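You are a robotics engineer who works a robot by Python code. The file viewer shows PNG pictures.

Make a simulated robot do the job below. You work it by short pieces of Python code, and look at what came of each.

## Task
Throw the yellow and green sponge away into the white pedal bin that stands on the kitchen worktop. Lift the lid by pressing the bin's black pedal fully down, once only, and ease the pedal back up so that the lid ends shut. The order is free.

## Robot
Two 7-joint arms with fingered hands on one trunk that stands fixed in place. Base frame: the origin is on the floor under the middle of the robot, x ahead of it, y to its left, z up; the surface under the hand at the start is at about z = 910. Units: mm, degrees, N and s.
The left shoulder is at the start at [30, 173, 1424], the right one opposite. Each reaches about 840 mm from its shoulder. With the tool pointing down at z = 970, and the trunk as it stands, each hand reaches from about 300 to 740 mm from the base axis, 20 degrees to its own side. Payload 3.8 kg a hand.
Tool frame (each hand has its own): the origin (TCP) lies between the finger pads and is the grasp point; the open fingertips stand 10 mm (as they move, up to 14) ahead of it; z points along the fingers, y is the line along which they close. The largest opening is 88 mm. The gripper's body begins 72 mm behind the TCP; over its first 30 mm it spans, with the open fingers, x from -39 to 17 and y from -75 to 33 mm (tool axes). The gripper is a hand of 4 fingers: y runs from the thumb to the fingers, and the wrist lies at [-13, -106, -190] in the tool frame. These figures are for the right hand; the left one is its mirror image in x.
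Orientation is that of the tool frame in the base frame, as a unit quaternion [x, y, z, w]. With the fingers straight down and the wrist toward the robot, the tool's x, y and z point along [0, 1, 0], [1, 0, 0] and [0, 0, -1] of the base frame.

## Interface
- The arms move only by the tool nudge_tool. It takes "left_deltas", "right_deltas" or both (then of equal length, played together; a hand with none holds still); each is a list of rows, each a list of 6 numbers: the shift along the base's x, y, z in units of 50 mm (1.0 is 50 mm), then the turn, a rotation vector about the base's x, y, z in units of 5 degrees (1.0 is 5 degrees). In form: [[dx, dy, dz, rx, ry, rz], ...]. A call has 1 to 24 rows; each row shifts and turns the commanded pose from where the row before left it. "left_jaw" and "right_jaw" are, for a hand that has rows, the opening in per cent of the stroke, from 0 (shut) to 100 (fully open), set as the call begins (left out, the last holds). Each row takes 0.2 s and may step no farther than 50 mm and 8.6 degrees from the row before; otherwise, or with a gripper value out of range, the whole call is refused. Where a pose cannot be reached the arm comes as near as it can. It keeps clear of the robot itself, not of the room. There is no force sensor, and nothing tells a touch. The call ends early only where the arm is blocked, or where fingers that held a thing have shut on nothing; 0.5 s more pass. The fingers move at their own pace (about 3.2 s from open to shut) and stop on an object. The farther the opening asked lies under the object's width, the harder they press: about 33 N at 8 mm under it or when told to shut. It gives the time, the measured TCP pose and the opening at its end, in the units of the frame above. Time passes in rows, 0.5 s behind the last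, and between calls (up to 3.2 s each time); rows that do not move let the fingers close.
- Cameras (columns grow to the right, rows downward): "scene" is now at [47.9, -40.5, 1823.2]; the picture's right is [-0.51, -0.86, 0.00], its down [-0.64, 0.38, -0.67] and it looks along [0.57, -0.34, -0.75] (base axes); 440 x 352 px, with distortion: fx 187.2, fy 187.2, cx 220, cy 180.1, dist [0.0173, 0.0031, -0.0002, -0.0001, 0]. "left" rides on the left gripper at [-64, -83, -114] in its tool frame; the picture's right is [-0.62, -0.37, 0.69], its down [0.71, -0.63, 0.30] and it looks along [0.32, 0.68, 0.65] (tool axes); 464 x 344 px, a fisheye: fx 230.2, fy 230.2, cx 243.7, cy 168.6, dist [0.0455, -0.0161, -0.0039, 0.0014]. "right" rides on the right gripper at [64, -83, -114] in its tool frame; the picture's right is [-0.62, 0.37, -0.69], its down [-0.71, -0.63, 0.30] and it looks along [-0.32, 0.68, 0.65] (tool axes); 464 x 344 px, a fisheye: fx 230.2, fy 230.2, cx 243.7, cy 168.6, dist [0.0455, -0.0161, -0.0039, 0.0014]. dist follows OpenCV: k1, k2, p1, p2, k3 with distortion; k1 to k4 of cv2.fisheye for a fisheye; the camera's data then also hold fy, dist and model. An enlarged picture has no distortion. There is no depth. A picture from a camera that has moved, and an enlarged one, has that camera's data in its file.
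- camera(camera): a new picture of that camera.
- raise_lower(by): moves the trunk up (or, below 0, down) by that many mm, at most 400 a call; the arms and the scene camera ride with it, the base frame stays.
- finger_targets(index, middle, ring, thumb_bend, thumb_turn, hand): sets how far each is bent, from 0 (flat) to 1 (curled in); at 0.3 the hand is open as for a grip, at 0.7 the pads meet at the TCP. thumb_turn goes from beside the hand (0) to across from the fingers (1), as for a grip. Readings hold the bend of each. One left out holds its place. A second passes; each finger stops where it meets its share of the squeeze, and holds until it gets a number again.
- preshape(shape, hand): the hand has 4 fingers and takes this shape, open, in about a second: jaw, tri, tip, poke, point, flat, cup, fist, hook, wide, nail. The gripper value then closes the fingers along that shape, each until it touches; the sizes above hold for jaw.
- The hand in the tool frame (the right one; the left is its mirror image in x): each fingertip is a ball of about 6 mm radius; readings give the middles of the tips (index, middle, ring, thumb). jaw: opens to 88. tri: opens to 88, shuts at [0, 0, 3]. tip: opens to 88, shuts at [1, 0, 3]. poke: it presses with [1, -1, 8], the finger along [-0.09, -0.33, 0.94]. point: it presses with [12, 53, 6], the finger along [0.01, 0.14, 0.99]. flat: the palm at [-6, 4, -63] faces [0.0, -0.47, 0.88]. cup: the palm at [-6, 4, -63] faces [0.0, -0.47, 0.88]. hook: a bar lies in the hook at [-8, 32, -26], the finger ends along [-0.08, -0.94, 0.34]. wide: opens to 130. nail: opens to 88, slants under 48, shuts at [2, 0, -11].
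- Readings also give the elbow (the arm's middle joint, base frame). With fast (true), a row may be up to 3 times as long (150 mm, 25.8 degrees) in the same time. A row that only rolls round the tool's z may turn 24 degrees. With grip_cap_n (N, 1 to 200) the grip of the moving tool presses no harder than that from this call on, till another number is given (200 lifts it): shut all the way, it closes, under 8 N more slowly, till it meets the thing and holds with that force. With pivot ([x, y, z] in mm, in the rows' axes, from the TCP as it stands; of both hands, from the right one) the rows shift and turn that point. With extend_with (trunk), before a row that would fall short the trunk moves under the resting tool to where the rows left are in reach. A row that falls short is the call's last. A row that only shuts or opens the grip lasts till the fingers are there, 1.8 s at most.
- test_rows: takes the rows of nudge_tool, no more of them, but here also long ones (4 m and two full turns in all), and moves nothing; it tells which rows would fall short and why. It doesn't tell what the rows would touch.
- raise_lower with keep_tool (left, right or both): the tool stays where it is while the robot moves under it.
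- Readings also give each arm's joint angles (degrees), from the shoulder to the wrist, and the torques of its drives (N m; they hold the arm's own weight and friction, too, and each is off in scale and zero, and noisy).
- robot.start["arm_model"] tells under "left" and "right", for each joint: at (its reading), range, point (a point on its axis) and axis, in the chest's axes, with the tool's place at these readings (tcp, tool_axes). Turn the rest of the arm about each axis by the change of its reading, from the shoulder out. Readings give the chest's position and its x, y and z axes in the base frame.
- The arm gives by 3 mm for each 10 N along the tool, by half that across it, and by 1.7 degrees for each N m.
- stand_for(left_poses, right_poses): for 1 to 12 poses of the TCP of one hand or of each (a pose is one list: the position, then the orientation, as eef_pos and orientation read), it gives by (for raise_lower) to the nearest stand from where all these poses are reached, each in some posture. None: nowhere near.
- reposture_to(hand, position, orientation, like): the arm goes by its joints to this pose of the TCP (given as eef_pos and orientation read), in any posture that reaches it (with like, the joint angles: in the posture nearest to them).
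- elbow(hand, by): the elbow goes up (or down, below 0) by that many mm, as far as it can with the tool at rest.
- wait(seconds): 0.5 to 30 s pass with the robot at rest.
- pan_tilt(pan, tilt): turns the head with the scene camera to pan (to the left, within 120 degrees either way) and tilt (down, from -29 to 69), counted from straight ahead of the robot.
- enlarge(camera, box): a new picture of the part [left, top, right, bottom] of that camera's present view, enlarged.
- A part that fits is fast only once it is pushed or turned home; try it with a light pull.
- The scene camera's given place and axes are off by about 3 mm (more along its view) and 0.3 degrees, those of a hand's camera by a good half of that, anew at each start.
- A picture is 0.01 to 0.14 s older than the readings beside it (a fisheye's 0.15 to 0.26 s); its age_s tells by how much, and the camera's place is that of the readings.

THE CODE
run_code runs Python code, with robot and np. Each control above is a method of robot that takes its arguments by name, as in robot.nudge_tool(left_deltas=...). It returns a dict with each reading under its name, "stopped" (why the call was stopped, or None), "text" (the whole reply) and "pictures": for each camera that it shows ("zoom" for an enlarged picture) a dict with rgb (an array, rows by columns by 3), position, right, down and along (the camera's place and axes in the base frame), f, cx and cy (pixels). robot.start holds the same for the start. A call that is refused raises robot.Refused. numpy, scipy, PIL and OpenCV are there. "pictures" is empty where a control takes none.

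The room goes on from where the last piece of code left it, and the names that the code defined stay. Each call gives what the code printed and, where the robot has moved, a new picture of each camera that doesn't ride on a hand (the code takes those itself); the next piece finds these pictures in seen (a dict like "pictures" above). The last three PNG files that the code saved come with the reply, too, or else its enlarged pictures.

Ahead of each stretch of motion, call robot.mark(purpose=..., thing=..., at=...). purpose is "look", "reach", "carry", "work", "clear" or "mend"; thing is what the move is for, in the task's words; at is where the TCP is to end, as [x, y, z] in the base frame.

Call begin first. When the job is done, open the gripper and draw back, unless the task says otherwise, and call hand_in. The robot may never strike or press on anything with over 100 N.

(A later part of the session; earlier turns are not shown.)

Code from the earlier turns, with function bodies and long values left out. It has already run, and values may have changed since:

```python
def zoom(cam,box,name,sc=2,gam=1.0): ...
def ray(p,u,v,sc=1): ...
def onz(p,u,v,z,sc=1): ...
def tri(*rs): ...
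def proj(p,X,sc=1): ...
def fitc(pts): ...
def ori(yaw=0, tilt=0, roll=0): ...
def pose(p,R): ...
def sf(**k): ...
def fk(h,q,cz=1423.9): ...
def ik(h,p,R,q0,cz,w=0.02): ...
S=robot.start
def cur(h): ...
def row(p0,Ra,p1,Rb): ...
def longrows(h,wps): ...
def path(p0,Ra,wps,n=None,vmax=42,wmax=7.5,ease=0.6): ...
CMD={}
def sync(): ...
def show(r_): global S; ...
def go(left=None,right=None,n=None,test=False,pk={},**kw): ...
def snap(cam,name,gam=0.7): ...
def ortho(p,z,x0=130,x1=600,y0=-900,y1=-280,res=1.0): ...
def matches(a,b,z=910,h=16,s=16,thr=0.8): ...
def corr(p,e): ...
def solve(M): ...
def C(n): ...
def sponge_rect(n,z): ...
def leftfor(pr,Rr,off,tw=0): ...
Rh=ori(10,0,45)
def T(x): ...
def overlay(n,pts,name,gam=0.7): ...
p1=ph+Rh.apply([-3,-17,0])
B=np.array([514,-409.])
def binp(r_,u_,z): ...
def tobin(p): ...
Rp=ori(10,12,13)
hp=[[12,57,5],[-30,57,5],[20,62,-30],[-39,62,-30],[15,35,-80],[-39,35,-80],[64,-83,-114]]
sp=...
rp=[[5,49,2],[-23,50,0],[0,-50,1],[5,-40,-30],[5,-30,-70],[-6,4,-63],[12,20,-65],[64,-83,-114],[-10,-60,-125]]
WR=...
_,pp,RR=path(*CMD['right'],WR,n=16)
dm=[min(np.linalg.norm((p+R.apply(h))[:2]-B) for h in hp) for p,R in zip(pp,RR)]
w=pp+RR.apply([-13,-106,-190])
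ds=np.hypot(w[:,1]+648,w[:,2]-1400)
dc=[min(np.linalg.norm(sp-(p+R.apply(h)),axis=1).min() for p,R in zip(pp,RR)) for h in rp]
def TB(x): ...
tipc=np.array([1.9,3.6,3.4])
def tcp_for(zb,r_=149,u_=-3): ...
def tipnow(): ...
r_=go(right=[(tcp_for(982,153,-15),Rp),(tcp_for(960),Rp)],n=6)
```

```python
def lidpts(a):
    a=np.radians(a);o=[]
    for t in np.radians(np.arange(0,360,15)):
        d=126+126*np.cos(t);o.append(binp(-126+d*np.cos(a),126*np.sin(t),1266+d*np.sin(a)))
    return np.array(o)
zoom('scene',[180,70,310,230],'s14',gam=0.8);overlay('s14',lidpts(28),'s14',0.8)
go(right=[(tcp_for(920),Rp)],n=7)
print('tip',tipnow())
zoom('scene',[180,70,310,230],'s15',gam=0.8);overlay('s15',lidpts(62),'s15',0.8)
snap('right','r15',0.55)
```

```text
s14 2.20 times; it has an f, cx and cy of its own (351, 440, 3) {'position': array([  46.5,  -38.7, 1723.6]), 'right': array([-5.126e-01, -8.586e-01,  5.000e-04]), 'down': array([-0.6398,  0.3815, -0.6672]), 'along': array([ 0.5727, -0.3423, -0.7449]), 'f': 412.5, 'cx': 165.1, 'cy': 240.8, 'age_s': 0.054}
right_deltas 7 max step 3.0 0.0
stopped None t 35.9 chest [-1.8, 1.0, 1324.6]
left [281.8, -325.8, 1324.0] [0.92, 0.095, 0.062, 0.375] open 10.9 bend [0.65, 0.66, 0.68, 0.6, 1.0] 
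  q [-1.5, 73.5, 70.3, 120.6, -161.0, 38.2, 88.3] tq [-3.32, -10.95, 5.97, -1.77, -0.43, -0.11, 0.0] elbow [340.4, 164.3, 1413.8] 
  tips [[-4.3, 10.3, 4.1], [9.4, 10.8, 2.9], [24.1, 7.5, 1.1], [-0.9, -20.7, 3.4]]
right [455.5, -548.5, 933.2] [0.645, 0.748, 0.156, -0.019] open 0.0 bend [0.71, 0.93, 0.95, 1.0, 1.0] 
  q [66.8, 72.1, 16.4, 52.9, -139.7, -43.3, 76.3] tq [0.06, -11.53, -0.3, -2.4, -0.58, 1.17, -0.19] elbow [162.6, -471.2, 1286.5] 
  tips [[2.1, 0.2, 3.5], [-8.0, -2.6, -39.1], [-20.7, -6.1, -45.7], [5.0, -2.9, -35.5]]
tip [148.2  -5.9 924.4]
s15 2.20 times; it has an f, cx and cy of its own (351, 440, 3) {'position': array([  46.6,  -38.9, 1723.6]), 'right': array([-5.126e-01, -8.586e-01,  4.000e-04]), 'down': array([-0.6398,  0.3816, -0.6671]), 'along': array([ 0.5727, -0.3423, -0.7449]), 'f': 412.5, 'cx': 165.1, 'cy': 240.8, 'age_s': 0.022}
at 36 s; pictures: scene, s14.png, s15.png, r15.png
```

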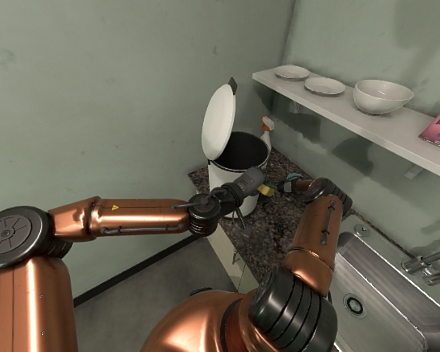

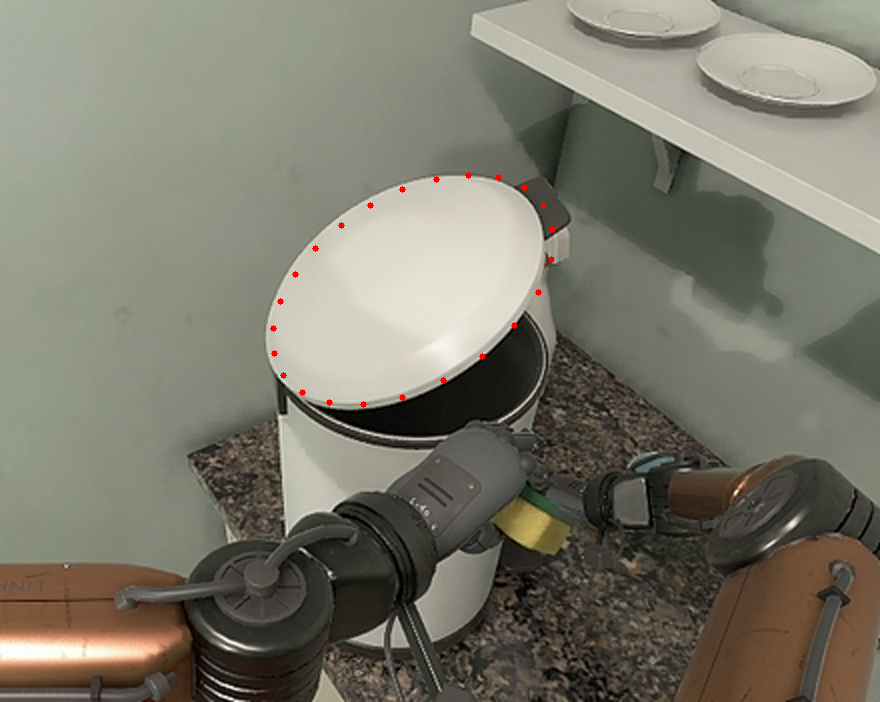

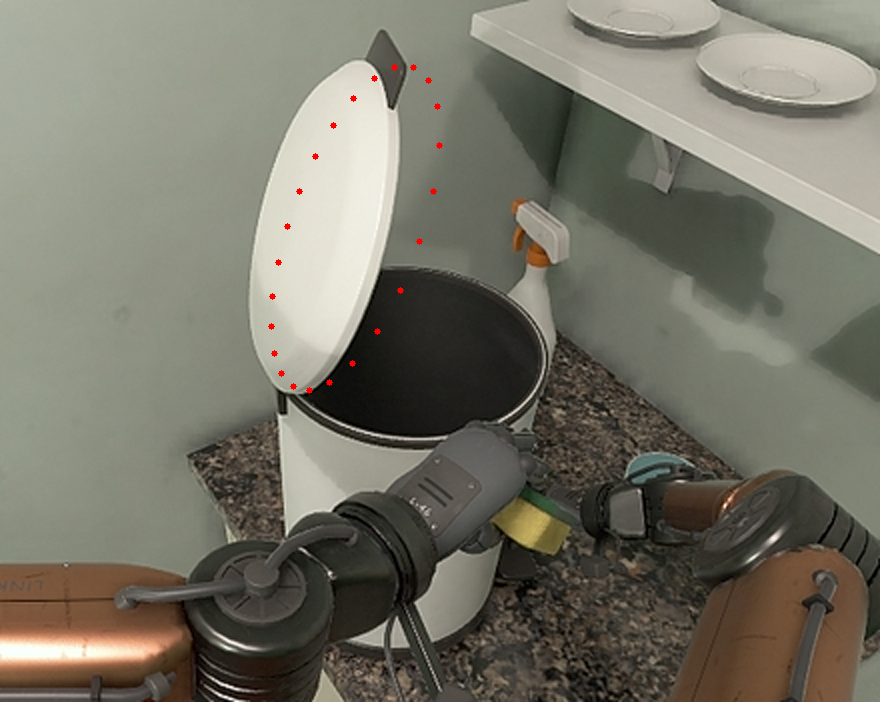

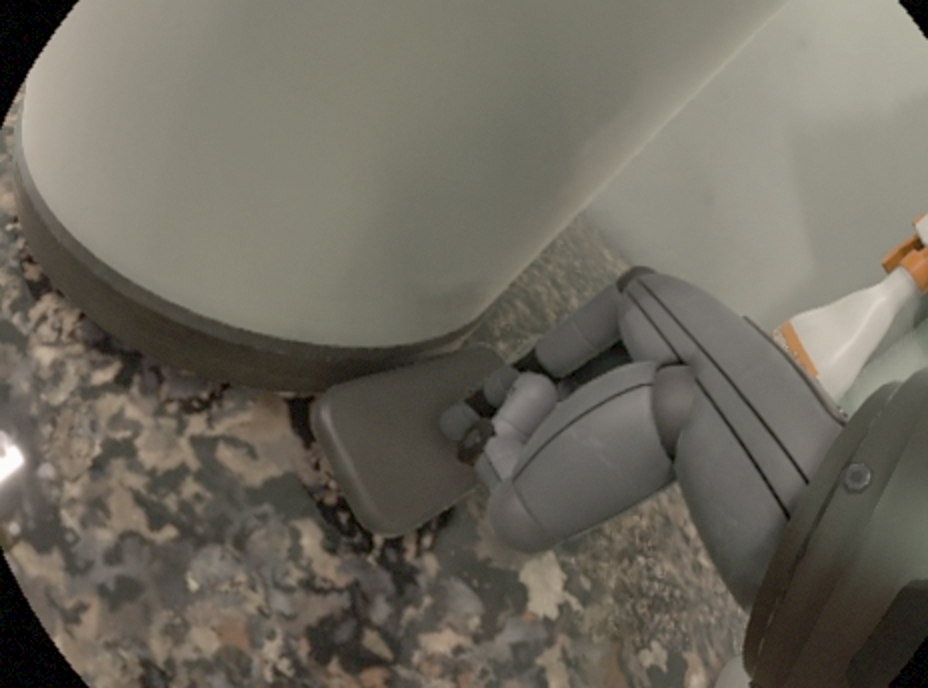

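```python
go(right=[(tcp_for(913),Rp)],n=4)
print('tip',tipnow())
zoom('scene',[180,70,310,230],'s16',gam=0.8);overlay('s16',lidpts(78),'s16',0.8)
snap('right','r16',0.55)
```

```text
right_deltas 4 max step 2.1 0.0
stopped None t 36.9 chest [-1.5, 2.2, 1323.9]
left [281.1, -323.6, 1325.9] [0.92, 0.094, 0.062, 0.376] open 10.9 bend [0.65, 0.66, 0.68, 0.6, 1.0] 
  q [-1.5, 73.5, 70.2, 120.6, -161.0, 38.2, 88.3] tq [-3.41, -10.43, 6.01, -2.06, -0.46, -0.12, 0.01] elbow [340.5, 163.3, 1413.6] 
  tips [[-4.3, 10.3, 4.1], [9.4, 10.8, 2.9], [24.1, 7.5, 1.1], [-0.9, -20.7, 3.4]]
right [457.2, -550.7, 932.3] [0.646, 0.747, 0.157, -0.016] open 0.0 bend [0.71, 0.93, 0.95, 1.0, 1.0] 
  q [66.7, 72.7, 16.3, 51.9, -139.4, -43.8, 76.2] tq [1.31, -6.56, -3.2, 0.24, -1.74, 2.34, -0.41] elbow [163.9, -466.9, 1285.3] 
  tips [[1.8, -0.1, 2.1], [-8.0, -2.6, -39.1], [-20.7, -6.1, -45.7], [5.0, -2.9, -35.5]]
tip [150.5  -3.8 924.7]
s16 2.20 times; it has an f, cx and cy of its own (351, 440, 3) {'position': array([  45.1,  -37.3, 1723.8]), 'right': array([-0.5126, -0.8586,  0.0009]), 'down': array([-0.6392,  0.3809, -0.6681]), 'along': array([ 0.5733, -0.343 , -0.7441]), 'f': 412.5, 'cx': 165.1, 'cy': 240.8, 'age_s': 0.04}
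at 37 s; pictures: scene, s16.png, r16.png
```

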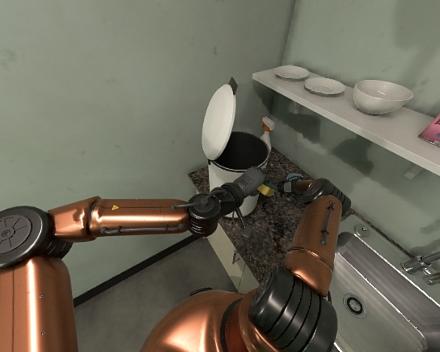

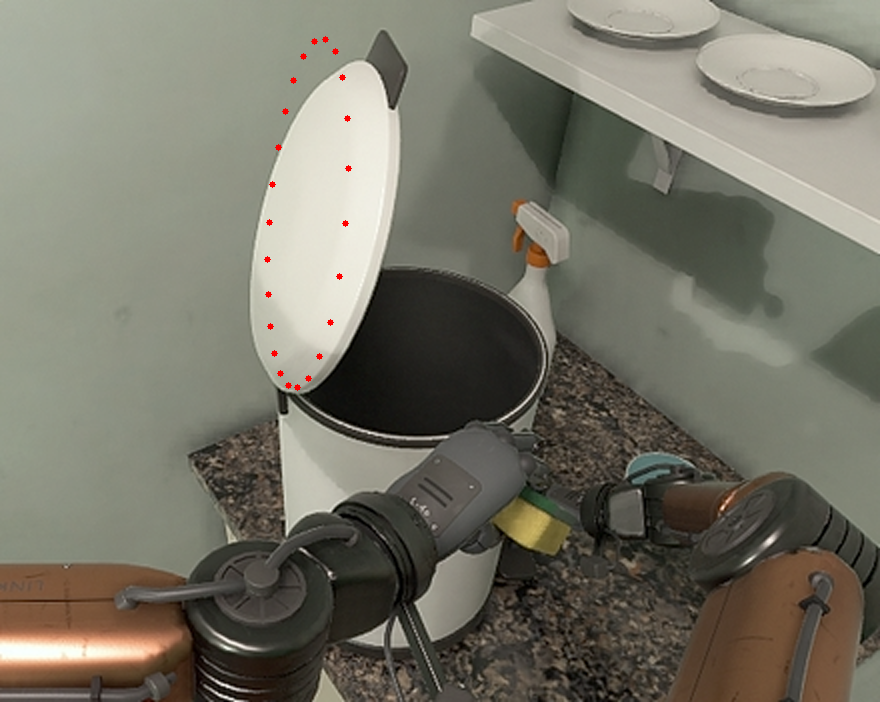

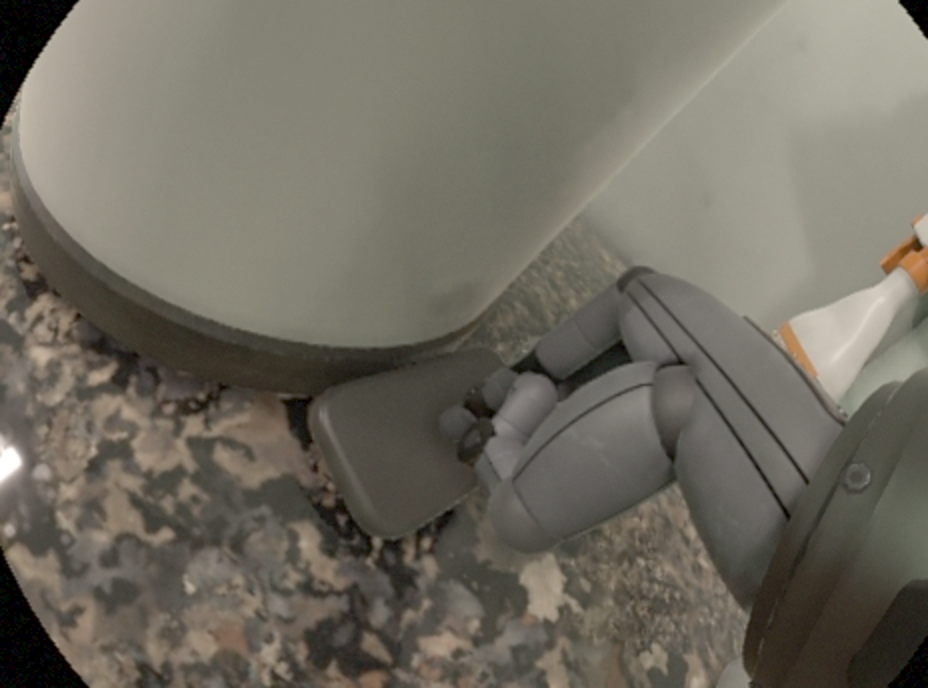

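```python
print('rim',fitc([onz(C('s16'),u,v,1264,2) for u,v in [(293,398),(340,428),(400,439),(450,436),(520,411),(546,365),(530,315),(470,277),(400,266)]]))
def liddisc(a):
    a=np.radians(a);o=[]
    for rad in (127,100,60):
      for t in np.radians(np.arange(0,360,5)):
        d=126+rad*np.cos(t);o.append(binp(-126+d*np.cos(a),rad*np.sin(t),1266+d*np.sin(a)))
    for u_ in(-35,0,35): o.append(binp(-126+270*np.cos(a),u_,1266+270*np.sin(a)))
    return np.array(o)
LID=liddisc(68)
RIM=np.array([binp(120*np.cos(t),120*np.sin(t),1264) for t in np.radians(np.arange(0,360,4))])
HS=np.array([[13,-106,-190,60],[13,-82,-158,45],[13,-58,-126,42],[10,-30,-100,28],[25,0,-85,18],[-5,0,-85,18],[28,22,-72,13],[-8,22,-72,13],[28,52,-35,11],[-10,52,-35,11],[23,50,0,7],[-5,49,2,7],[0,-50,1,7],[0,-42,-45,14],[-64,-83,-114,32]])
SP=np.array([[x,y,z] for x in (-28,5,39) for y in(-20,12) for z in (-25,25,50,75)])
RA=np.linspace([30,-173,1323],S['right_elbow'],8)
shL=np.array([30,174,1324.])
def clear(p,R,el=None):
    c=p+R.apply(HS[:,:3]);rad=HS[:,3]
    if el is not None:
        c=np.r_[c,np.linspace(c[0],el,8)[1:]];rad=np.r_[rad,[42]*6,60]
    f=lambda Q:(np.linalg.norm(c[:,None]-Q[None],axis=2)-rad[:,None]).min()
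    s=p+R.apply(SP)
    return dict(lid=round(f(LID)),rim=round(f(RIM)-5),rarm=round(f(RA)-65),sprim=round(np.linalg.norm(s[:,None]-RIM[None],axis=2).min()-5),spr=round(np.linalg.norm(s[:,:2]-B,axis=1).max()),spz=round(s[:,2].min()),reach=round(np.linalg.norm(c[0]-shL)))
res=[]
for yaw in (-55,-45,-35,-25):
  for tilt in (25,35,45):
    for roll in (0,12):
      for r_ in (10,25,40):
        for u_ in (-60,-45,-30):
          p=binp(r_,u_,1315);R=ori(yaw,tilt,roll);c=clear(p,R,np.array([290,-10,1390]))
          if c['reach']<600 and c['spr']<88: res.append((c['lid'],yaw,tilt,roll,r_,u_,c))
res.sort(key=lambda x:-x[0])
for x in res[:25]: print(x)
```

```text
rim (array([ 511.4, -399.9,  122.2]), np.float64(2.3))
(56, -25, 45, 12, 25, -30, {'lid': 56, 'rim': 40, 'rarm': 62, 'sprim': 57, 'spr': 81, 'spz': 1243, 'reach': 571})
(51, -25, 35, 12, 25, -30, {'lid': 51, 'rim': 41, 'rarm': 80, 'sprim': 60, 'spr': 81, 'spz': 1238, 'reach': 590})
(49, -25, 45, 12, 10, -45, {'lid': 49, 'rim': 32, 'rarm': 61, 'sprim': 54, 'spr': 87, 'spz': 1243, 'reach': 550})
(47, -25, 45, 0, 25, -30, {'lid': 47, 'rim': 40, 'rarm': 70, 'sprim': 51, 'spr': 81, 'spz': 1248, 'reach': 563})
(43, -25, 35, 12, 10, -45, {'lid': 43, 'rim': 30, 'rarm': 77, 'sprim': 59, 'spr': 86, 'spz': 1238, 'reach': 569})
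(42, -25, 45, 12, 10, -30, {'lid': 42, 'rim': 41, 'rarm': 71, 'sprim': 63, 'spr': 73, 'spz': 1243, 'reach': 561})
(40, -25, 45, 0, 10, -45, {'lid': 40, 'rim': 31, 'rarm': 69, 'sprim': 59, 'spr': 86, 'spz': 1248, 'reach': 542})
(37, -25, 25, 12, 10, -45, {'lid': 37, 'rim': 30, 'rarm': 90, 'sprim': 55, 'spr': 85, 'spz': 1234, 'reach': 594})
(37, -25, 35, 0, 25, -30, {'lid': 37, 'rim': 39, 'rarm': 90, 'sprim': 55, 'spr': 81, 'spz': 1242, 'reach': 578})
(37, -25, 35, 12, 10, -30, {'lid': 37, 'rim': 43, 'rarm': 88, 'sprim': 67, 'spr': 73, 'spz': 1238, 'reach': 580})
(35, -35, 45, 12, 25, -30, {'lid': 35, 'rim': 42, 'rarm': 82, 'sprim': 52, 'spr': 81, 'spz': 1243, 'reach': 552})
(34, -25, 45, 0, 10, -30, {'lid': 34, 'rim': 41, 'rarm': 79, 'sprim': 64, 'spr': 73, 'spz': 1248, 'reach': 553})
(31, -35, 35, 12, 25, -30, {'lid': 31, 'rim': 44, 'rarm': 88, 'sprim': 59, 'spr': 81, 'spz': 1238, 'reach': 572})
(30, -25, 35, 0, 10, -45, {'lid': 30, 'rim': 29, 'rarm': 88, 'sprim': 56, 'spr': 85, 'spz': 1242, 'reach': 557})
(29, -35, 25, 12, 25, -30, {'lid': 29, 'rim': 43, 'rarm': 98, 'sprim': 56, 'spr': 81, 'spz': 1234, 'reach': 597})
(29, -25, 25, 0, 25, -30, {'lid': 29, 'rim': 39, 'rarm': 107, 'sprim': 53, 'spr': 79, 'spz': 1239, 'reach': 599})
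(26, -35, 45, 0, 25, -30, {'lid': 26, 'rim': 42, 'rarm': 88, 'sprim': 44, 'spr': 81, 'spz': 1248, 'reach': 547})
(24, -25, 35, 0, 10, -30, {'lid': 24, 'rim': 42, 'rarm': 98, 'sprim': 67, 'spr': 72, 'spz': 1242, 'reach': 569})
(22, -35, 45, 12, 10, -30, {'lid': 22, 'rim': 42, 'rarm': 93, 'sprim': 62, 'spr': 74, 'spz': 1243, 'reach': 543})
(21, -35, 25, 12, 10, -45, {'lid': 21, 'rim': 32, 'rarm': 97, 'sprim': 53, 'spr': 87, 'spz': 1234, 'reach': 577})
(20, -25, 25, 0, 10, -45, {'lid': 20, 'rim': 30, 'rarm': 104, 'sprim': 52, 'spr': 84, 'spz': 1239, 'reach': 579})
(18, -35, 35, 12, 10, -30, {'lid': 18, 'rim': 45, 'rarm': 97, 'sprim': 66, 'spr': 74, 'spz': 1238, 'reach': 562})
(17, -35, 35, 0, 25, -30, {'lid': 17, 'rim': 42, 'rarm': 99, 'sprim': 48, 'spr': 80, 'spz': 1242, 'reach': 563})
(15, -35, 25, 12, 10, -30, {'lid': 15, 'rim': 44, 'rarm': 107, 'sprim': 65, 'spr': 73, 'spz': 1234, 'reach': 588})
(15, -25, 25, 0, 10, -30, {'lid': 15, 'rim': 41, 'rarm': 114, 'sprim': 63, 'spr': 70, 'spz': 1239, 'reach': 590})
at 37 s; pictures: none, as the robot has not moved
```

```python
pd=binp(22,-33,1315);Rd=ori(-25,35,9)
WL=[([350,-360,1372],ori(-52,46,2)),([425,-402,1366],ori(-30,41,7)),(pd,Rd)]
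_,pp,RR=path(*CMD['left'],WL,n=14)
q=np.array(S['left_joint angles'])
for p,R in zip(pp,RR):
    q,e=ik('left',p,R,q,1324);el=fk('left',q,1324)[2][3]
    print(p.round(),clear(p,R,el),q.round(),el.round(),round(e,1))
go(left=WL,n=14,test=True)
```

```text
[ 283. -327. 1323.] {'lid': 107, 'rim': 118, 'rarm': 38, 'sprim': 57, 'spr': 286, 'spz': 1254, 'reach': 371} [  -1.   74.   70.  120. -162.   38.   88.] [ 344.  161. 1411.] 0.0
[ 289. -330. 1328.] {'lid': 101, 'rim': 117, 'rarm': 38, 'sprim': 51, 'spr': 280, 'spz': 1260, 'reach': 374} [  -2.   74.   70.  120. -161.   41.   89.] [ 342.  157. 1415.] 0.0
[ 298. -333. 1335.] {'lid': 93, 'rim': 117, 'rarm': 39, 'sprim': 45, 'spr': 271, 'spz': 1267, 'reach': 378} [  -4.   73.   71.  119. -160.   44.   89.] [ 340.  151. 1420.] 0.0
[ 308. -338. 1344.] {'lid': 83, 'rim': 117, 'rarm': 41, 'sprim': 38, 'spr': 260, 'spz': 1276, 'reach': 385} [  -6.   73.   71.  117. -159.   48.   90.] [ 338.  142. 1426.] 0.0
[ 320. -344. 1354.] {'lid': 73, 'rim': 109, 'rarm': 42, 'sprim': 31, 'spr': 247, 'spz': 1286, 'reach': 394} [  -8.   72.   71.  115. -158.   53.   91.] [ 334.  130. 1432.] 0.0
[ 334. -351. 1363.] {'lid': 62, 'rim': 102, 'rarm': 46, 'sprim': 31, 'spr': 231, 'spz': 1296, 'reach': 407} [ -11.   72.   71.  112. -156.   57.   91.] [ 329.  115. 1439.] 0.0
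[ 350. -360. 1372.] {'lid': 53, 'rim': 95, 'rarm': 50, 'sprim': 38, 'spr': 214, 'spz': 1304, 'reach': 425} [ -15.   72.   70.  107. -154.   62.   91.] [ 322.   97. 1445.] 0.0
[ 366. -370. 1378.] {'lid': 46, 'rim': 88, 'rarm': 55, 'sprim': 43, 'spr': 195, 'spz': 1310, 'reach': 448} [ -20.   72.   69.  101. -151.   67.   90.] [ 313.   74. 1451.] 0.0
[ 384. -381. 1381.] {'lid': 43, 'rim': 80, 'rarm': 59, 'sprim': 43, 'spr': 175, 'spz': 1312, 'reach': 475} [ -25.   74.   67.   94. -149.   71.   88.] [ 302.   50. 1452.] 0.0
[ 402. -391. 1378.] {'lid': 44, 'rim': 71, 'rarm': 65, 'sprim': 44, 'spr': 155, 'spz': 1307, 'reach': 502} [ -29.   75.   65.   86. -147.   73.   85.] [ 292.   26. 1449.] 0.0
[ 420. -400. 1369.] {'lid': 41, 'rim': 60, 'rarm': 67, 'sprim': 48, 'spr': 135, 'spz': 1297, 'reach': 526} [ -32.   78.   64.   78. -146.   74.   83.] [ 283.    6. 1442.] 0.0
[ 438. -407. 1355.] {'lid': 43, 'rim': 48, 'rarm': 71, 'sprim': 53, 'spr': 118, 'spz': 1282, 'reach': 546} [ -35.   80.   63.   71. -144.   73.   80.] [ 277.   -9. 1432.] 0.0
[ 453. -412. 1340.] {'lid': 49, 'rim': 39, 'rarm': 73, 'sprim': 55, 'spr': 102, 'spz': 1265, 'reach': 562} [ -36.   83.   62.   65. -143.   71.   78.] [ 272.  -22. 1421.] 0.0
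[ 466. -415. 1325.] {'lid': 46, 'rim': 37, 'rarm': 77, 'sprim': 56, 'spr': 90, 'spz': 1250, 'reach': 574} [ -38.   85.   62.   60. -142.   70.   76.] [ 267.  -32. 1411.] 0.0
[ 475. -418. 1315.] {'lid': 45, 'rim': 39, 'rarm': 81, 'sprim': 59, 'spr': 82, 'spz': 1239, 'reach': 583} [ -39.   87.   62.   55. -142.   69.   74.] [ 263.  -40. 1403.] 0.0
left_deltas 14 max step 23.4 6.3
every row is in reach
left fingertips at the last pose, as now bent (base frame): [[482.0, -428.0, 1317.0], [488.0, -415.0, 1320.0], [491.0, -400.0, 1322.0], [462.0, -411.0, 1300.0]]
at 37 s; pictures: scene
```

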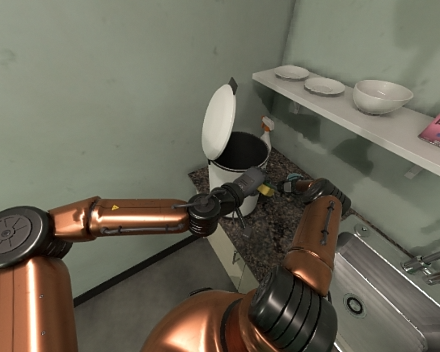

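```python
robot.mark(purpose='carry',thing='yellow and green sponge',at=[float(x) for x in pd])
go(left=WL,n=14)
print('tip',tipnow())
zoom('scene',[170,70,310,230],'s17',gam=0.8);snap('left','l17')
```

```text
left_deltas 14 max step 23.4 6.3
stopped None t 41.0 chest [-1.6, 2.1, 1323.8]
left [475.3, -418.5, 1315.4] [0.815, 0.49, 0.224, 0.213] open 10.9 bend [0.65, 0.66, 0.68, 0.6, 1.0] 
  q [-40.3, 86.2, 58.9, 53.3, -139.3, 66.8, 74.8] tq [-3.73, -16.33, 3.79, -2.38, -0.58, -0.3, -0.03] elbow [257.3, -46.5, 1404.2] 
  tips [[-4.3, 10.3, 4.1], [9.4, 10.8, 2.9], [24.1, 7.5, 1.1], [-0.9, -20.7, 3.4]]
right [455.6, -550.2, 933.8] [0.645, 0.748, 0.158, -0.017] open 0.0 bend [0.71, 0.93, 0.95, 1.0, 1.0] 
  q [66.8, 72.7, 16.3, 52.1, -139.4, -43.8, 76.1] tq [0.01, -6.78, -2.62, -1.33, -1.42, 2.3, -0.35] elbow [163.9, -466.9, 1285.3] 
  tips [[1.8, -0.1, 2.1], [-8.0, -2.6, -39.1], [-20.7, -6.1, -45.7], [5.0, -2.9, -35.5]]
tip [150.6  -5.4 926.2]
s17 2.20 times; it has an f, cx and cy of its own (351, 440, 3) {'position': array([  45. ,  -37.4, 1723.7]), 'right': array([-5.126e-01, -8.586e-01,  7.000e-04]), 'down': array([-0.6391,  0.381 , -0.6681]), 'along': array([ 0.5734, -0.343 , -0.744 ]), 'f': 412.5, 'cx': 176.2, 'cy': 240.8, 'age_s': 0.034}
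at 41 s; pictures: scene, s17.png, l17.png
```

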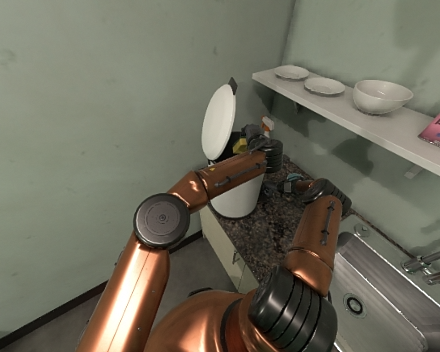

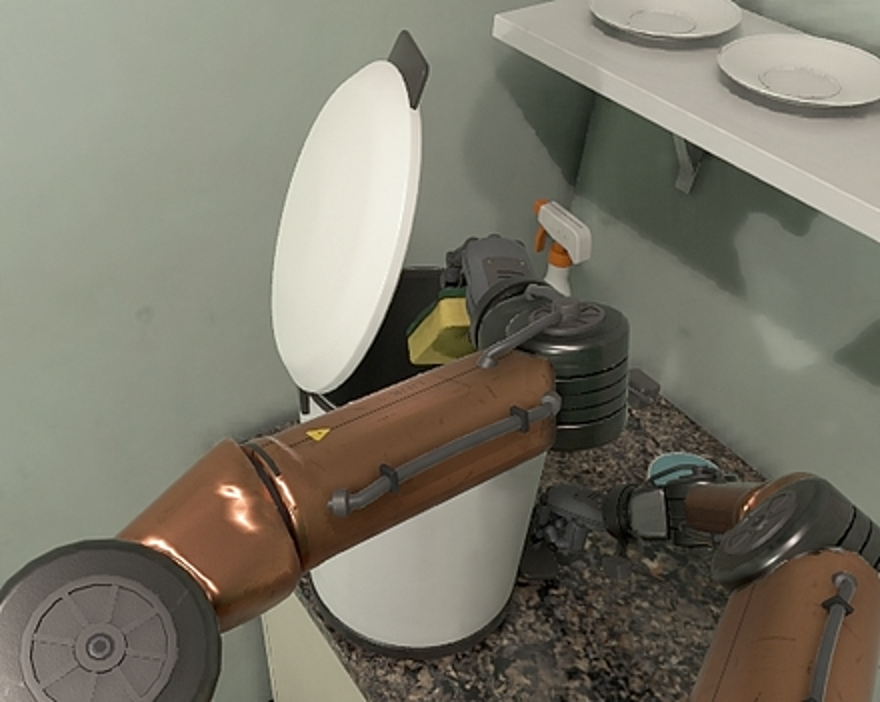

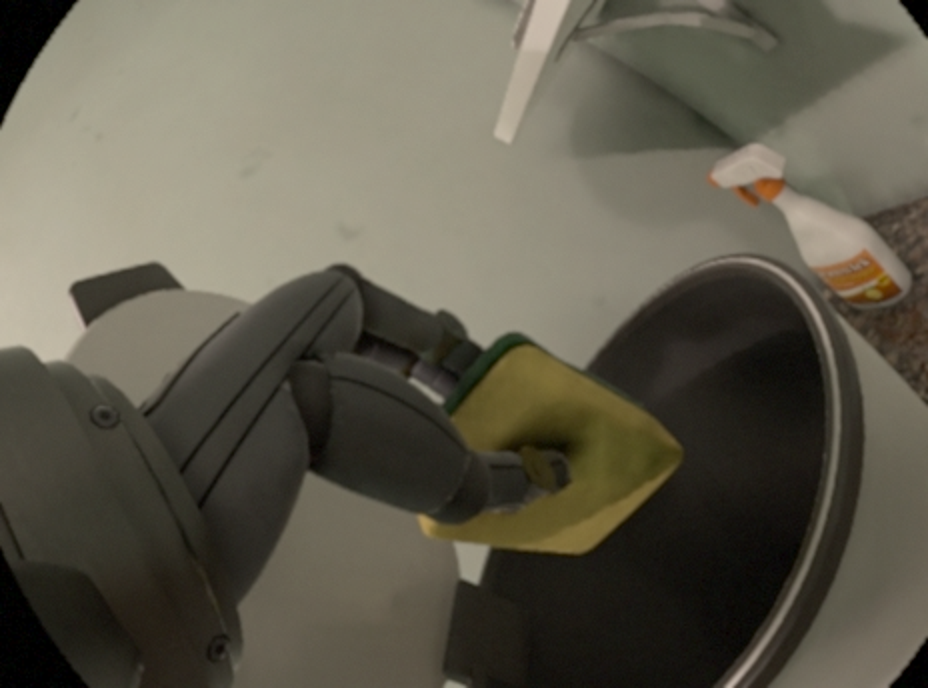

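```python
robot.mark(purpose='clear',thing='yellow and green sponge',at=[float(x) for x in pd])
show(robot.nudge_tool(left_deltas=[[0]*6],left_jaw=100))
zoom('scene',[170,70,310,230],'s18',gam=0.7);snap('left','l18',0.6)
```

```text
stopped None t 42.5 chest [-1.8, 2.1, 1323.8]
left [475.1, -418.7, 1315.4] [0.815, 0.49, 0.224, 0.213] open 80.6 bend [0.31, 0.3, 0.3, 0.34, 0.97] 
  q [-40.4, 86.3, 58.9, 53.2, -139.3, 66.7, 74.8] tq [-2.98, -16.66, 3.86, -2.13, -0.64, -0.19, 0.03] elbow [256.2, -43.6, 1406.5] 
  tips [[-4.8, 48.5, 2.1], [9.7, 50.4, 3.3], [23.0, 49.6, -0.1], [0.2, -51.5, 0.5]]
right [455.1, -550.3, 933.8] [0.645, 0.748, 0.157, -0.017] open 0.0 bend [0.7, 0.93, 0.95, 1.0, 1.0] 
  q [66.8, 72.6, 16.3, 52.2, -139.4, -43.7, 76.1] tq [-0.38, -7.07, -2.27, -0.99, -1.38, 2.4, -0.34] elbow [163.8, -467.2, 1283.9] 
  tips [[1.6, 0.7, 3.4], [-8.0, -2.6, -39.1], [-20.7, -6.1, -45.7], [5.0, -2.9, -35.5]]
s18 2.20 times; it has an f, cx and cy of its own (351, 440, 3) {'position': array([  44.7,  -37.3, 1723.7]), 'right': array([-5.126e-01, -8.586e-01,  7.000e-04]), 'down': array([-0.639 ,  0.3809, -0.6682]), 'along': array([ 0.5735, -0.343 , -0.7439]), 'f': 412.5, 'cx': 176.2, 'cy': 240.8, 'age_s': 0.039}
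at 44 s; pictures: scene, s18.png, l18.png
```

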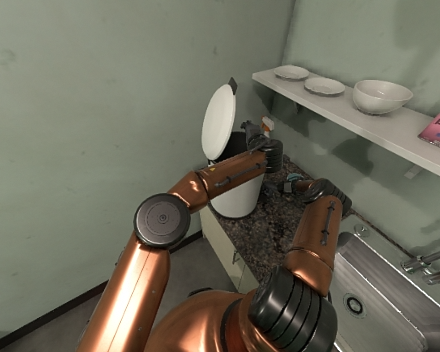

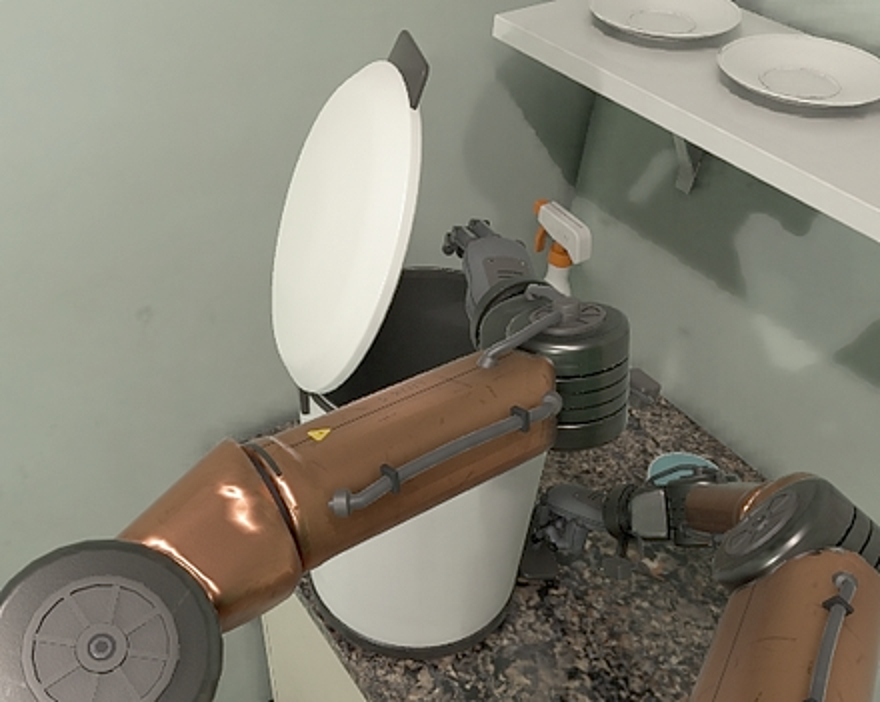

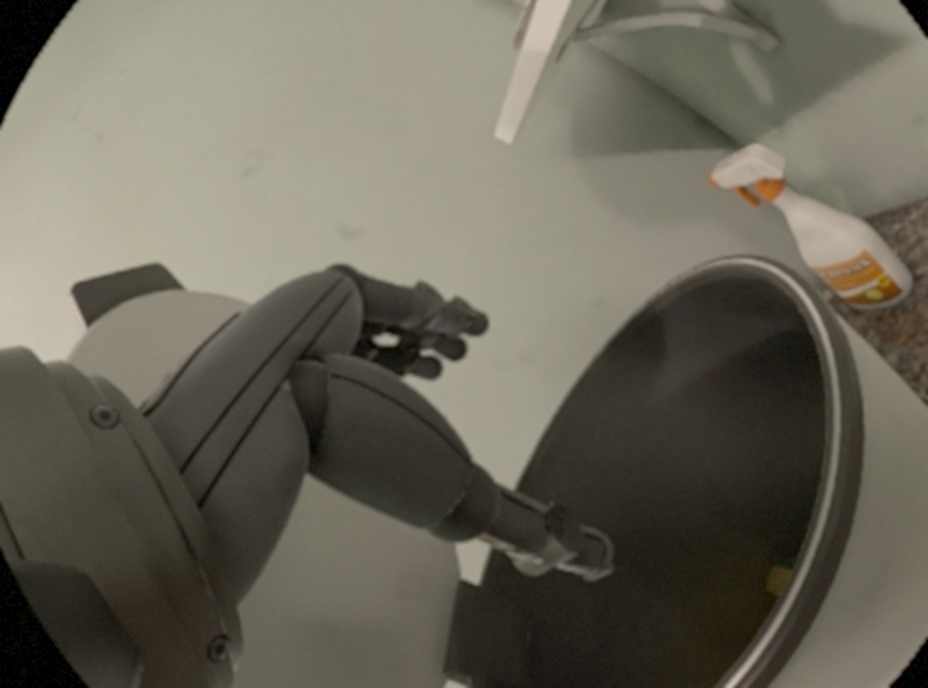

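```python
WL=[([420,-400,1360],ori(-30,39,7)),([350,-355,1378],ori(-46,42,3)),([305,-285,1385],ori(-62,42))]
_,pp,RR=path(*CMD['left'],WL,n=10)
q=np.array(S['left_joint angles']);cs=[]
for p,R in zip(pp,RR):
    q,e=ik('left',p,R,q,1324);cs.append(clear(p,R,fk('left',q,1324)[2][3]))
m={k:min(c[k] for c in cs) for k in('lid','rim','rarm')};print(m)
c=pp[-1]+RR[-1].apply(HS[:,:3]);sw=min((np.linalg.norm(c[:,None]-liddisc(a)[None],axis=2)-HS[:,3:]).min() for a in range(0,72,4));print('sweep',sw)
if min(m.values())>28 and sw>50:
    robot.mark(purpose='clear',thing='white pedal bin',at=[305,-285,1385])
    go(left=WL,n=10)
    zoom('scene',[170,70,310,230],'s19',gam=0.7);snap('right','r19',0.6)
```

```text
{'lid': 45, 'rim': 35, 'rarm': 52}
sweep 69.0312286885349
left_deltas 10 max step 30.2 6.6
stopped None t 48.0 chest [-2.8, 2.2, 1323.0]
left [305.0, -286.5, 1384.9] [0.906, 0.224, 0.087, 0.347] open 80.6 bend [0.31, 0.3, 0.3, 0.34, 0.97] 
  q [-1.1, 64.5, 78.8, 122.6, -143.2, 53.4, 87.0] tq [-3.18, -9.65, 5.33, -3.03, -0.6, -0.2, -0.02] elbow [322.7, 182.0, 1459.8] 
  tips [[-4.8, 48.5, 2.1], [9.7, 50.4, 3.3], [23.0, 49.6, -0.1], [0.2, -51.5, 0.5]]
right [454.5, -550.3, 932.7] [0.645, 0.748, 0.157, -0.017] open 0.0 bend [0.69, 0.93, 0.95, 1.0, 1.0] 
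  q [66.9, 72.6, 16.3, 52.1, -139.4, -43.8, 76.0] tq [-1.54, -7.02, -1.68, -0.7, -1.19, 2.35, -0.34] elbow [163.8, -467.2, 1283.9] 
  tips [[2.2, 2.1, 3.1], [-8.0, -2.6, -39.1], [-20.7, -6.1, -45.7], [5.0, -2.9, -35.5]]
s19 2.20 times; it has an f, cx and cy of its own (351, 440, 3) {'position': array([  44.4,  -37.3, 1723.7]), 'right': array([-5.126e-01, -8.586e-01,  6.000e-04]), 'down': array([-0.6389,  0.3809, -0.6684]), 'along': array([ 0.5737, -0.343 , -0.7438]), 'f': 412.5, 'cx': 176.2, 'cy': 240.8, 'age_s': 0.024}
at 50 s; pictures: scene, s19.png, r19.png
```

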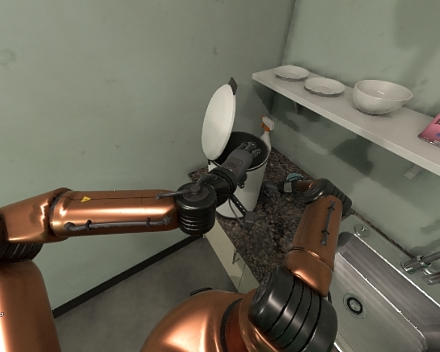

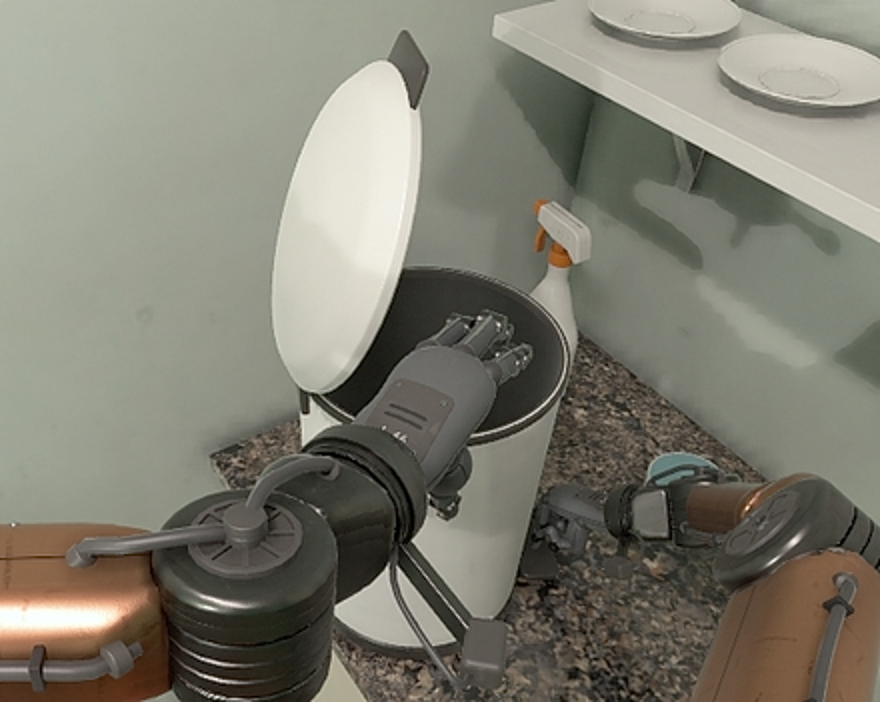

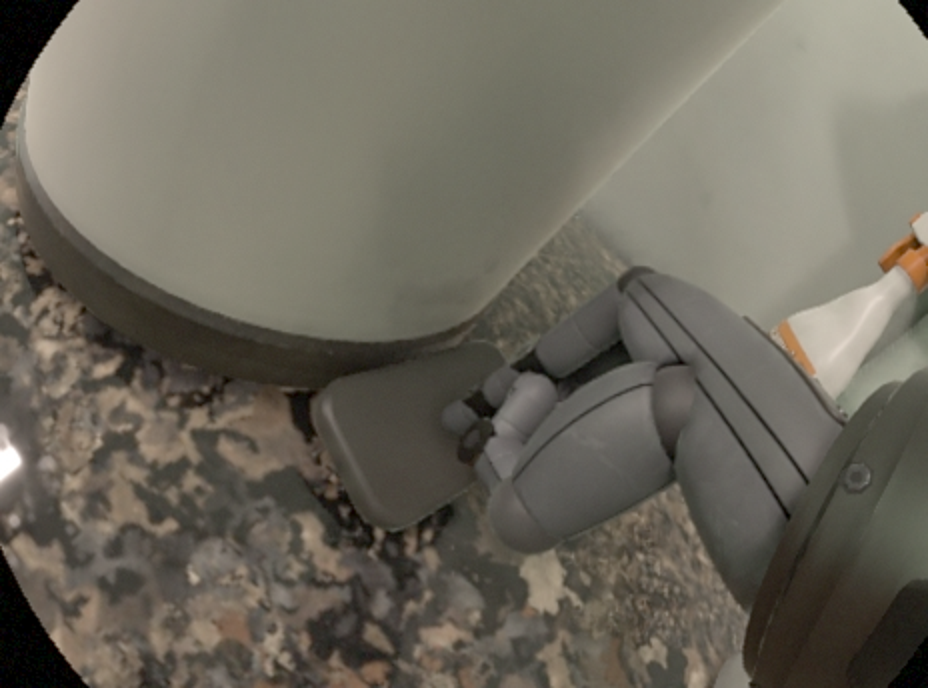

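```python
st=np.linspace(2.9,1.1,24);st*=48/st.sum()
robot.mark(purpose='work',thing='black pedal',at=[float(x) for x in tcp_for(961)])
show(robot.nudge_tool(right_deltas=[[0,0,float(d)/50,0,0,0] for d in st]));CMD['right']=(tcp_for(961),Rp)
print('tip',tipnow())
zoom('scene',[190,110,320,230],'s20',gam=0.7);snap('right','r20',0.6);snap('left','l20')
```

```text
stopped None t 55.0 chest [0.4, -0.7, 1323.7]
left [308.8, -288.5, 1384.4] [0.907, 0.224, 0.086, 0.346] open 80.6 bend [0.31, 0.3, 0.3, 0.34, 0.97] 
  q [-1.0, 64.4, 78.8, 122.7, -143.2, 53.4, 87.1] tq [-3.3, -10.18, 5.24, -2.74, -0.6, -0.15, 0.01] elbow [323.0, 182.4, 1463.6] 
  tips [[-4.8, 48.5, 2.1], [9.7, 50.4, 3.3], [23.0, 49.6, -0.1], [0.2, -51.5, 0.5]]
right [455.1, -549.9, 966.3] [0.646, 0.748, 0.151, -0.021] open 0.0 bend [0.71, 0.93, 0.95, 1.0, 1.0] 
  q [66.7, 65.4, 15.6, 60.3, -137.7, -42.1, 76.1] tq [-2.84, -17.87, 2.97, -3.58, 0.47, -0.42, 0.16] elbow [160.9, -470.4, 1324.7] 
  tips [[2.0, 0.0, 2.8], [-8.0, -2.6, -39.1], [-20.7, -6.1, -45.7], [5.0, -2.9, -35.5]]
tip [150.1  -6.  958.1]
s20 2.93 times; it has an f, cx and cy of its own (351, 440, 3) {'position': array([  48. ,  -40.7, 1723.5]), 'right': array([-0.5126, -0.8586,  0.    ]), 'down': array([-0.6404,  0.3823, -0.6662]), 'along': array([ 0.572 , -0.3414, -0.7458]), 'f': 548.3, 'cx': 118.1, 'cy': 204.7, 'age_s': 0.041}
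at 57 s; pictures: scene, s20.png, r20.png, l20.png
```

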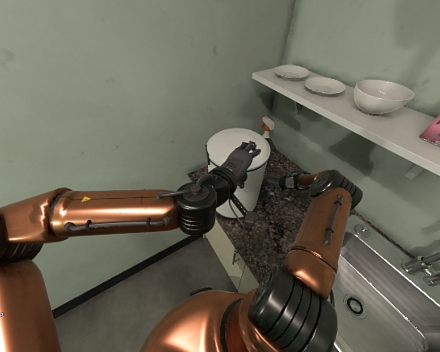

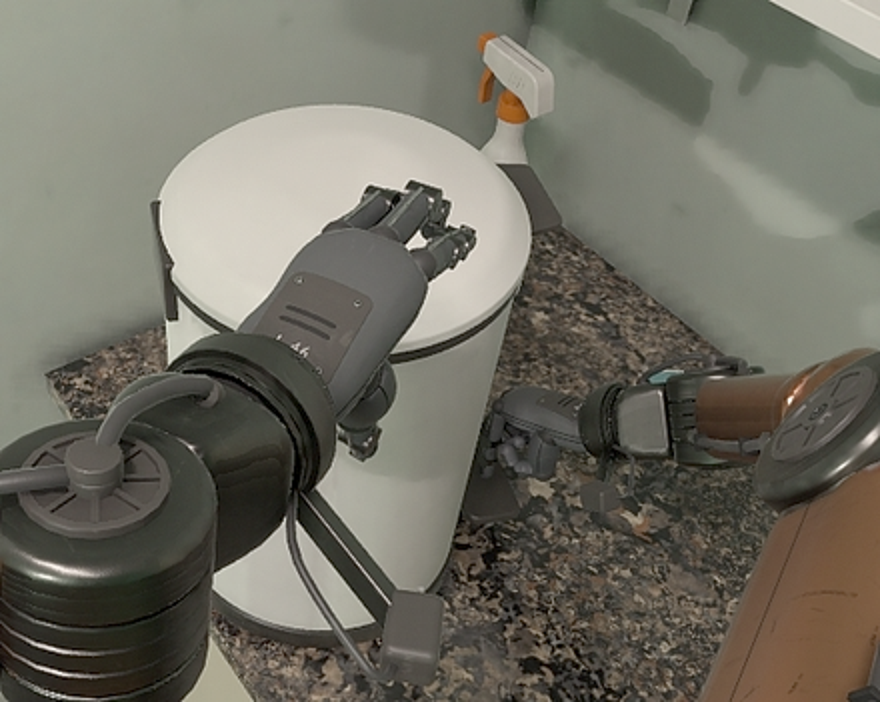

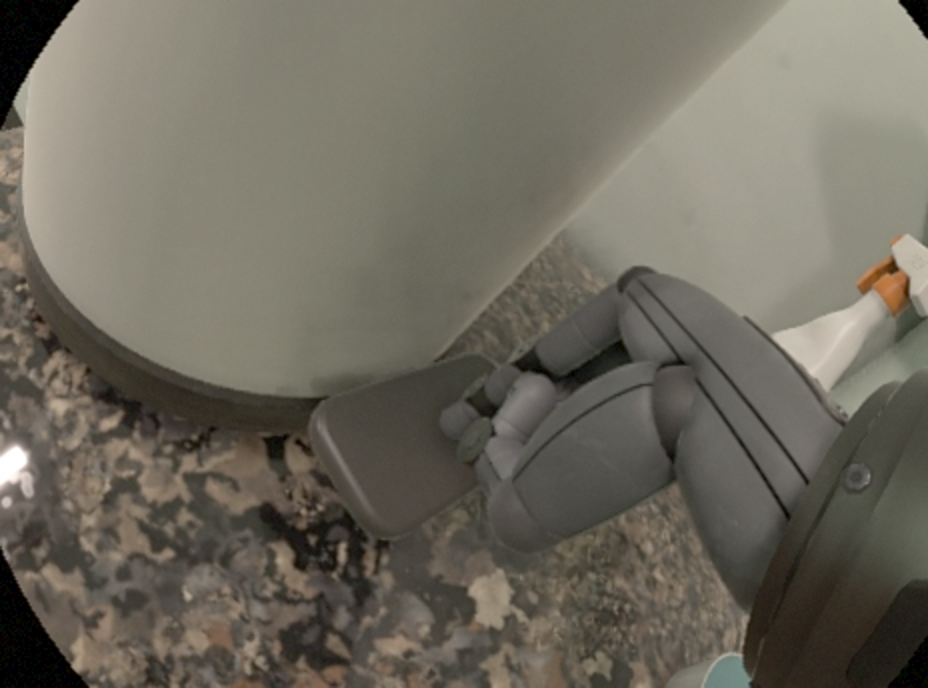

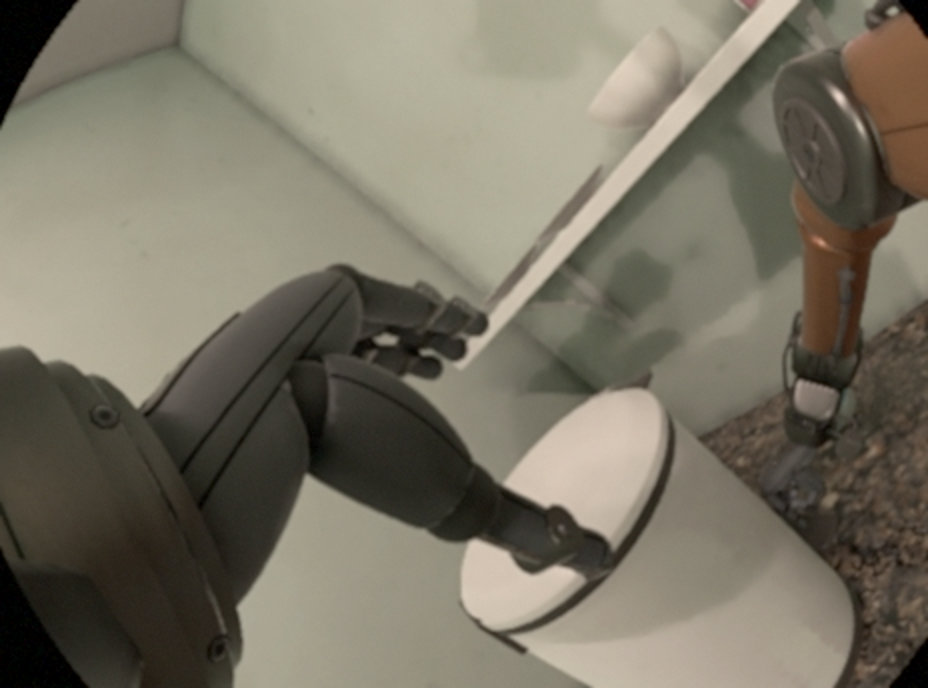

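```python
robot.mark(purpose='clear',thing='black pedal',at=[325,-575,1060])
r_=go(right=[([425,-560,1005],Rp),([325,-575,1060],ori(-5,8,8))],n=7)
if r_ and not r_['stopped']:
    show(robot.preshape(shape='jaw',hand='right'))
zoom('scene',[190,110,320,230],'s21',gam=0.7);zoom('scene',[230,50,430,210],'s22',gam=0.8);snap('right','r21',0.6)
```

```text
right_deltas 7 max step 29.8 4.6
stopped None t 60.1 chest [0.5, -0.6, 1323.4]
left [309.0, -288.4, 1384.3] [0.906, 0.225, 0.087, 0.347] open 80.6 bend [0.31, 0.3, 0.3, 0.34, 0.97] 
  q [-1.0, 64.4, 78.9, 122.7, -143.1, 53.4, 87.0] tq [-2.92, -10.14, 5.35, -2.69, -0.57, -0.13, -0.03] elbow [323.0, 182.4, 1463.6] 
  tips [[-4.8, 48.5, 2.1], [9.7, 50.4, 3.3], [23.0, 49.6, -0.1], [0.2, -51.5, 0.5]]
right [326.4, -573.1, 1056.3] [0.737, 0.668, 0.1, 0.004] open 0.0 bend [0.71, 0.93, 0.95, 1.0, 1.0] 
  q [87.6, 39.5, 25.1, 97.0, -124.4, -27.5, 61.8] tq [-1.78, -15.06, 3.57, -2.86, 0.43, -0.36, 0.09] elbow [56.4, -464.0, 1458.6] 
  tips [[2.0, 0.0, 2.8], [-8.0, -2.6, -39.1], [-20.7, -6.1, -45.7], [5.0, -2.9, -35.5]]
stopped None t 61.3 chest [0.4, -0.8, 1323.4]
left [308.8, -288.5, 1384.3] [0.907, 0.224, 0.086, 0.346] open 80.6 bend [0.31, 0.3, 0.3, 0.34, 0.97] 
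  q [-1.0, 64.4, 78.9, 122.7, -143.1, 53.4, 87.0] tq [-3.25, -10.22, 5.55, -2.75, -0.58, -0.14, 0.02] elbow [323.0, 182.4, 1463.6] 
  tips [[-4.8, 48.5, 2.1], [9.7, 50.4, 3.3], [23.0, 49.6, -0.1], [0.2, -51.5, 0.5]]
right [326.9, -573.2, 1056.1] [0.737, 0.668, 0.099, 0.003] open 81.3 bend [0.31, 0.34, 0.37, 0.34, 0.98] 
  q [87.4, 39.6, 25.0, 96.9, -124.5, -27.5, 61.9] tq [-1.06, -15.79, 3.3, -3.11, 0.34, -0.46, 0.11] elbow [53.6, -467.9, 1463.2] 
  tips [[4.7, 47.9, 2.4], [-9.1, 46.2, 3.7], [-22.4, 42.5, 2.6], [0.0, -47.0, 1.5]]
s21 2.93 times; it has an f, cx and cy of its own (351, 440, 3) {'position': array([  47.9,  -40.7, 1723.2]), 'right': array([-5.126e-01, -8.586e-01, -1.000e-04]), 'down': array([-0.6403,  0.3823, -0.6662]), 'along': array([ 0.5721, -0.3415, -0.7457]), 'f': 548.3, 'cx': 118.1, 'cy': 204.7, 'age_s': 0.05}
s22 2.21 times; it has an f, cx and cy of its own (351, 440, 3) {'position': array([  47.9,  -40.7, 1723.2]), 'right': array([-5.126e-01, -8.586e-01, -1.000e-04]), 'down': array([-0.6403,  0.3823, -0.6662]), 'along': array([ 0.5721, -0.3415, -0.7457]), 'f': 413.4, 'cx': -17.2, 'cy': 284.5, 'age_s': 0.024}
at 64 s; pictures: scene, s21.png, s22.png, r21.png
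```

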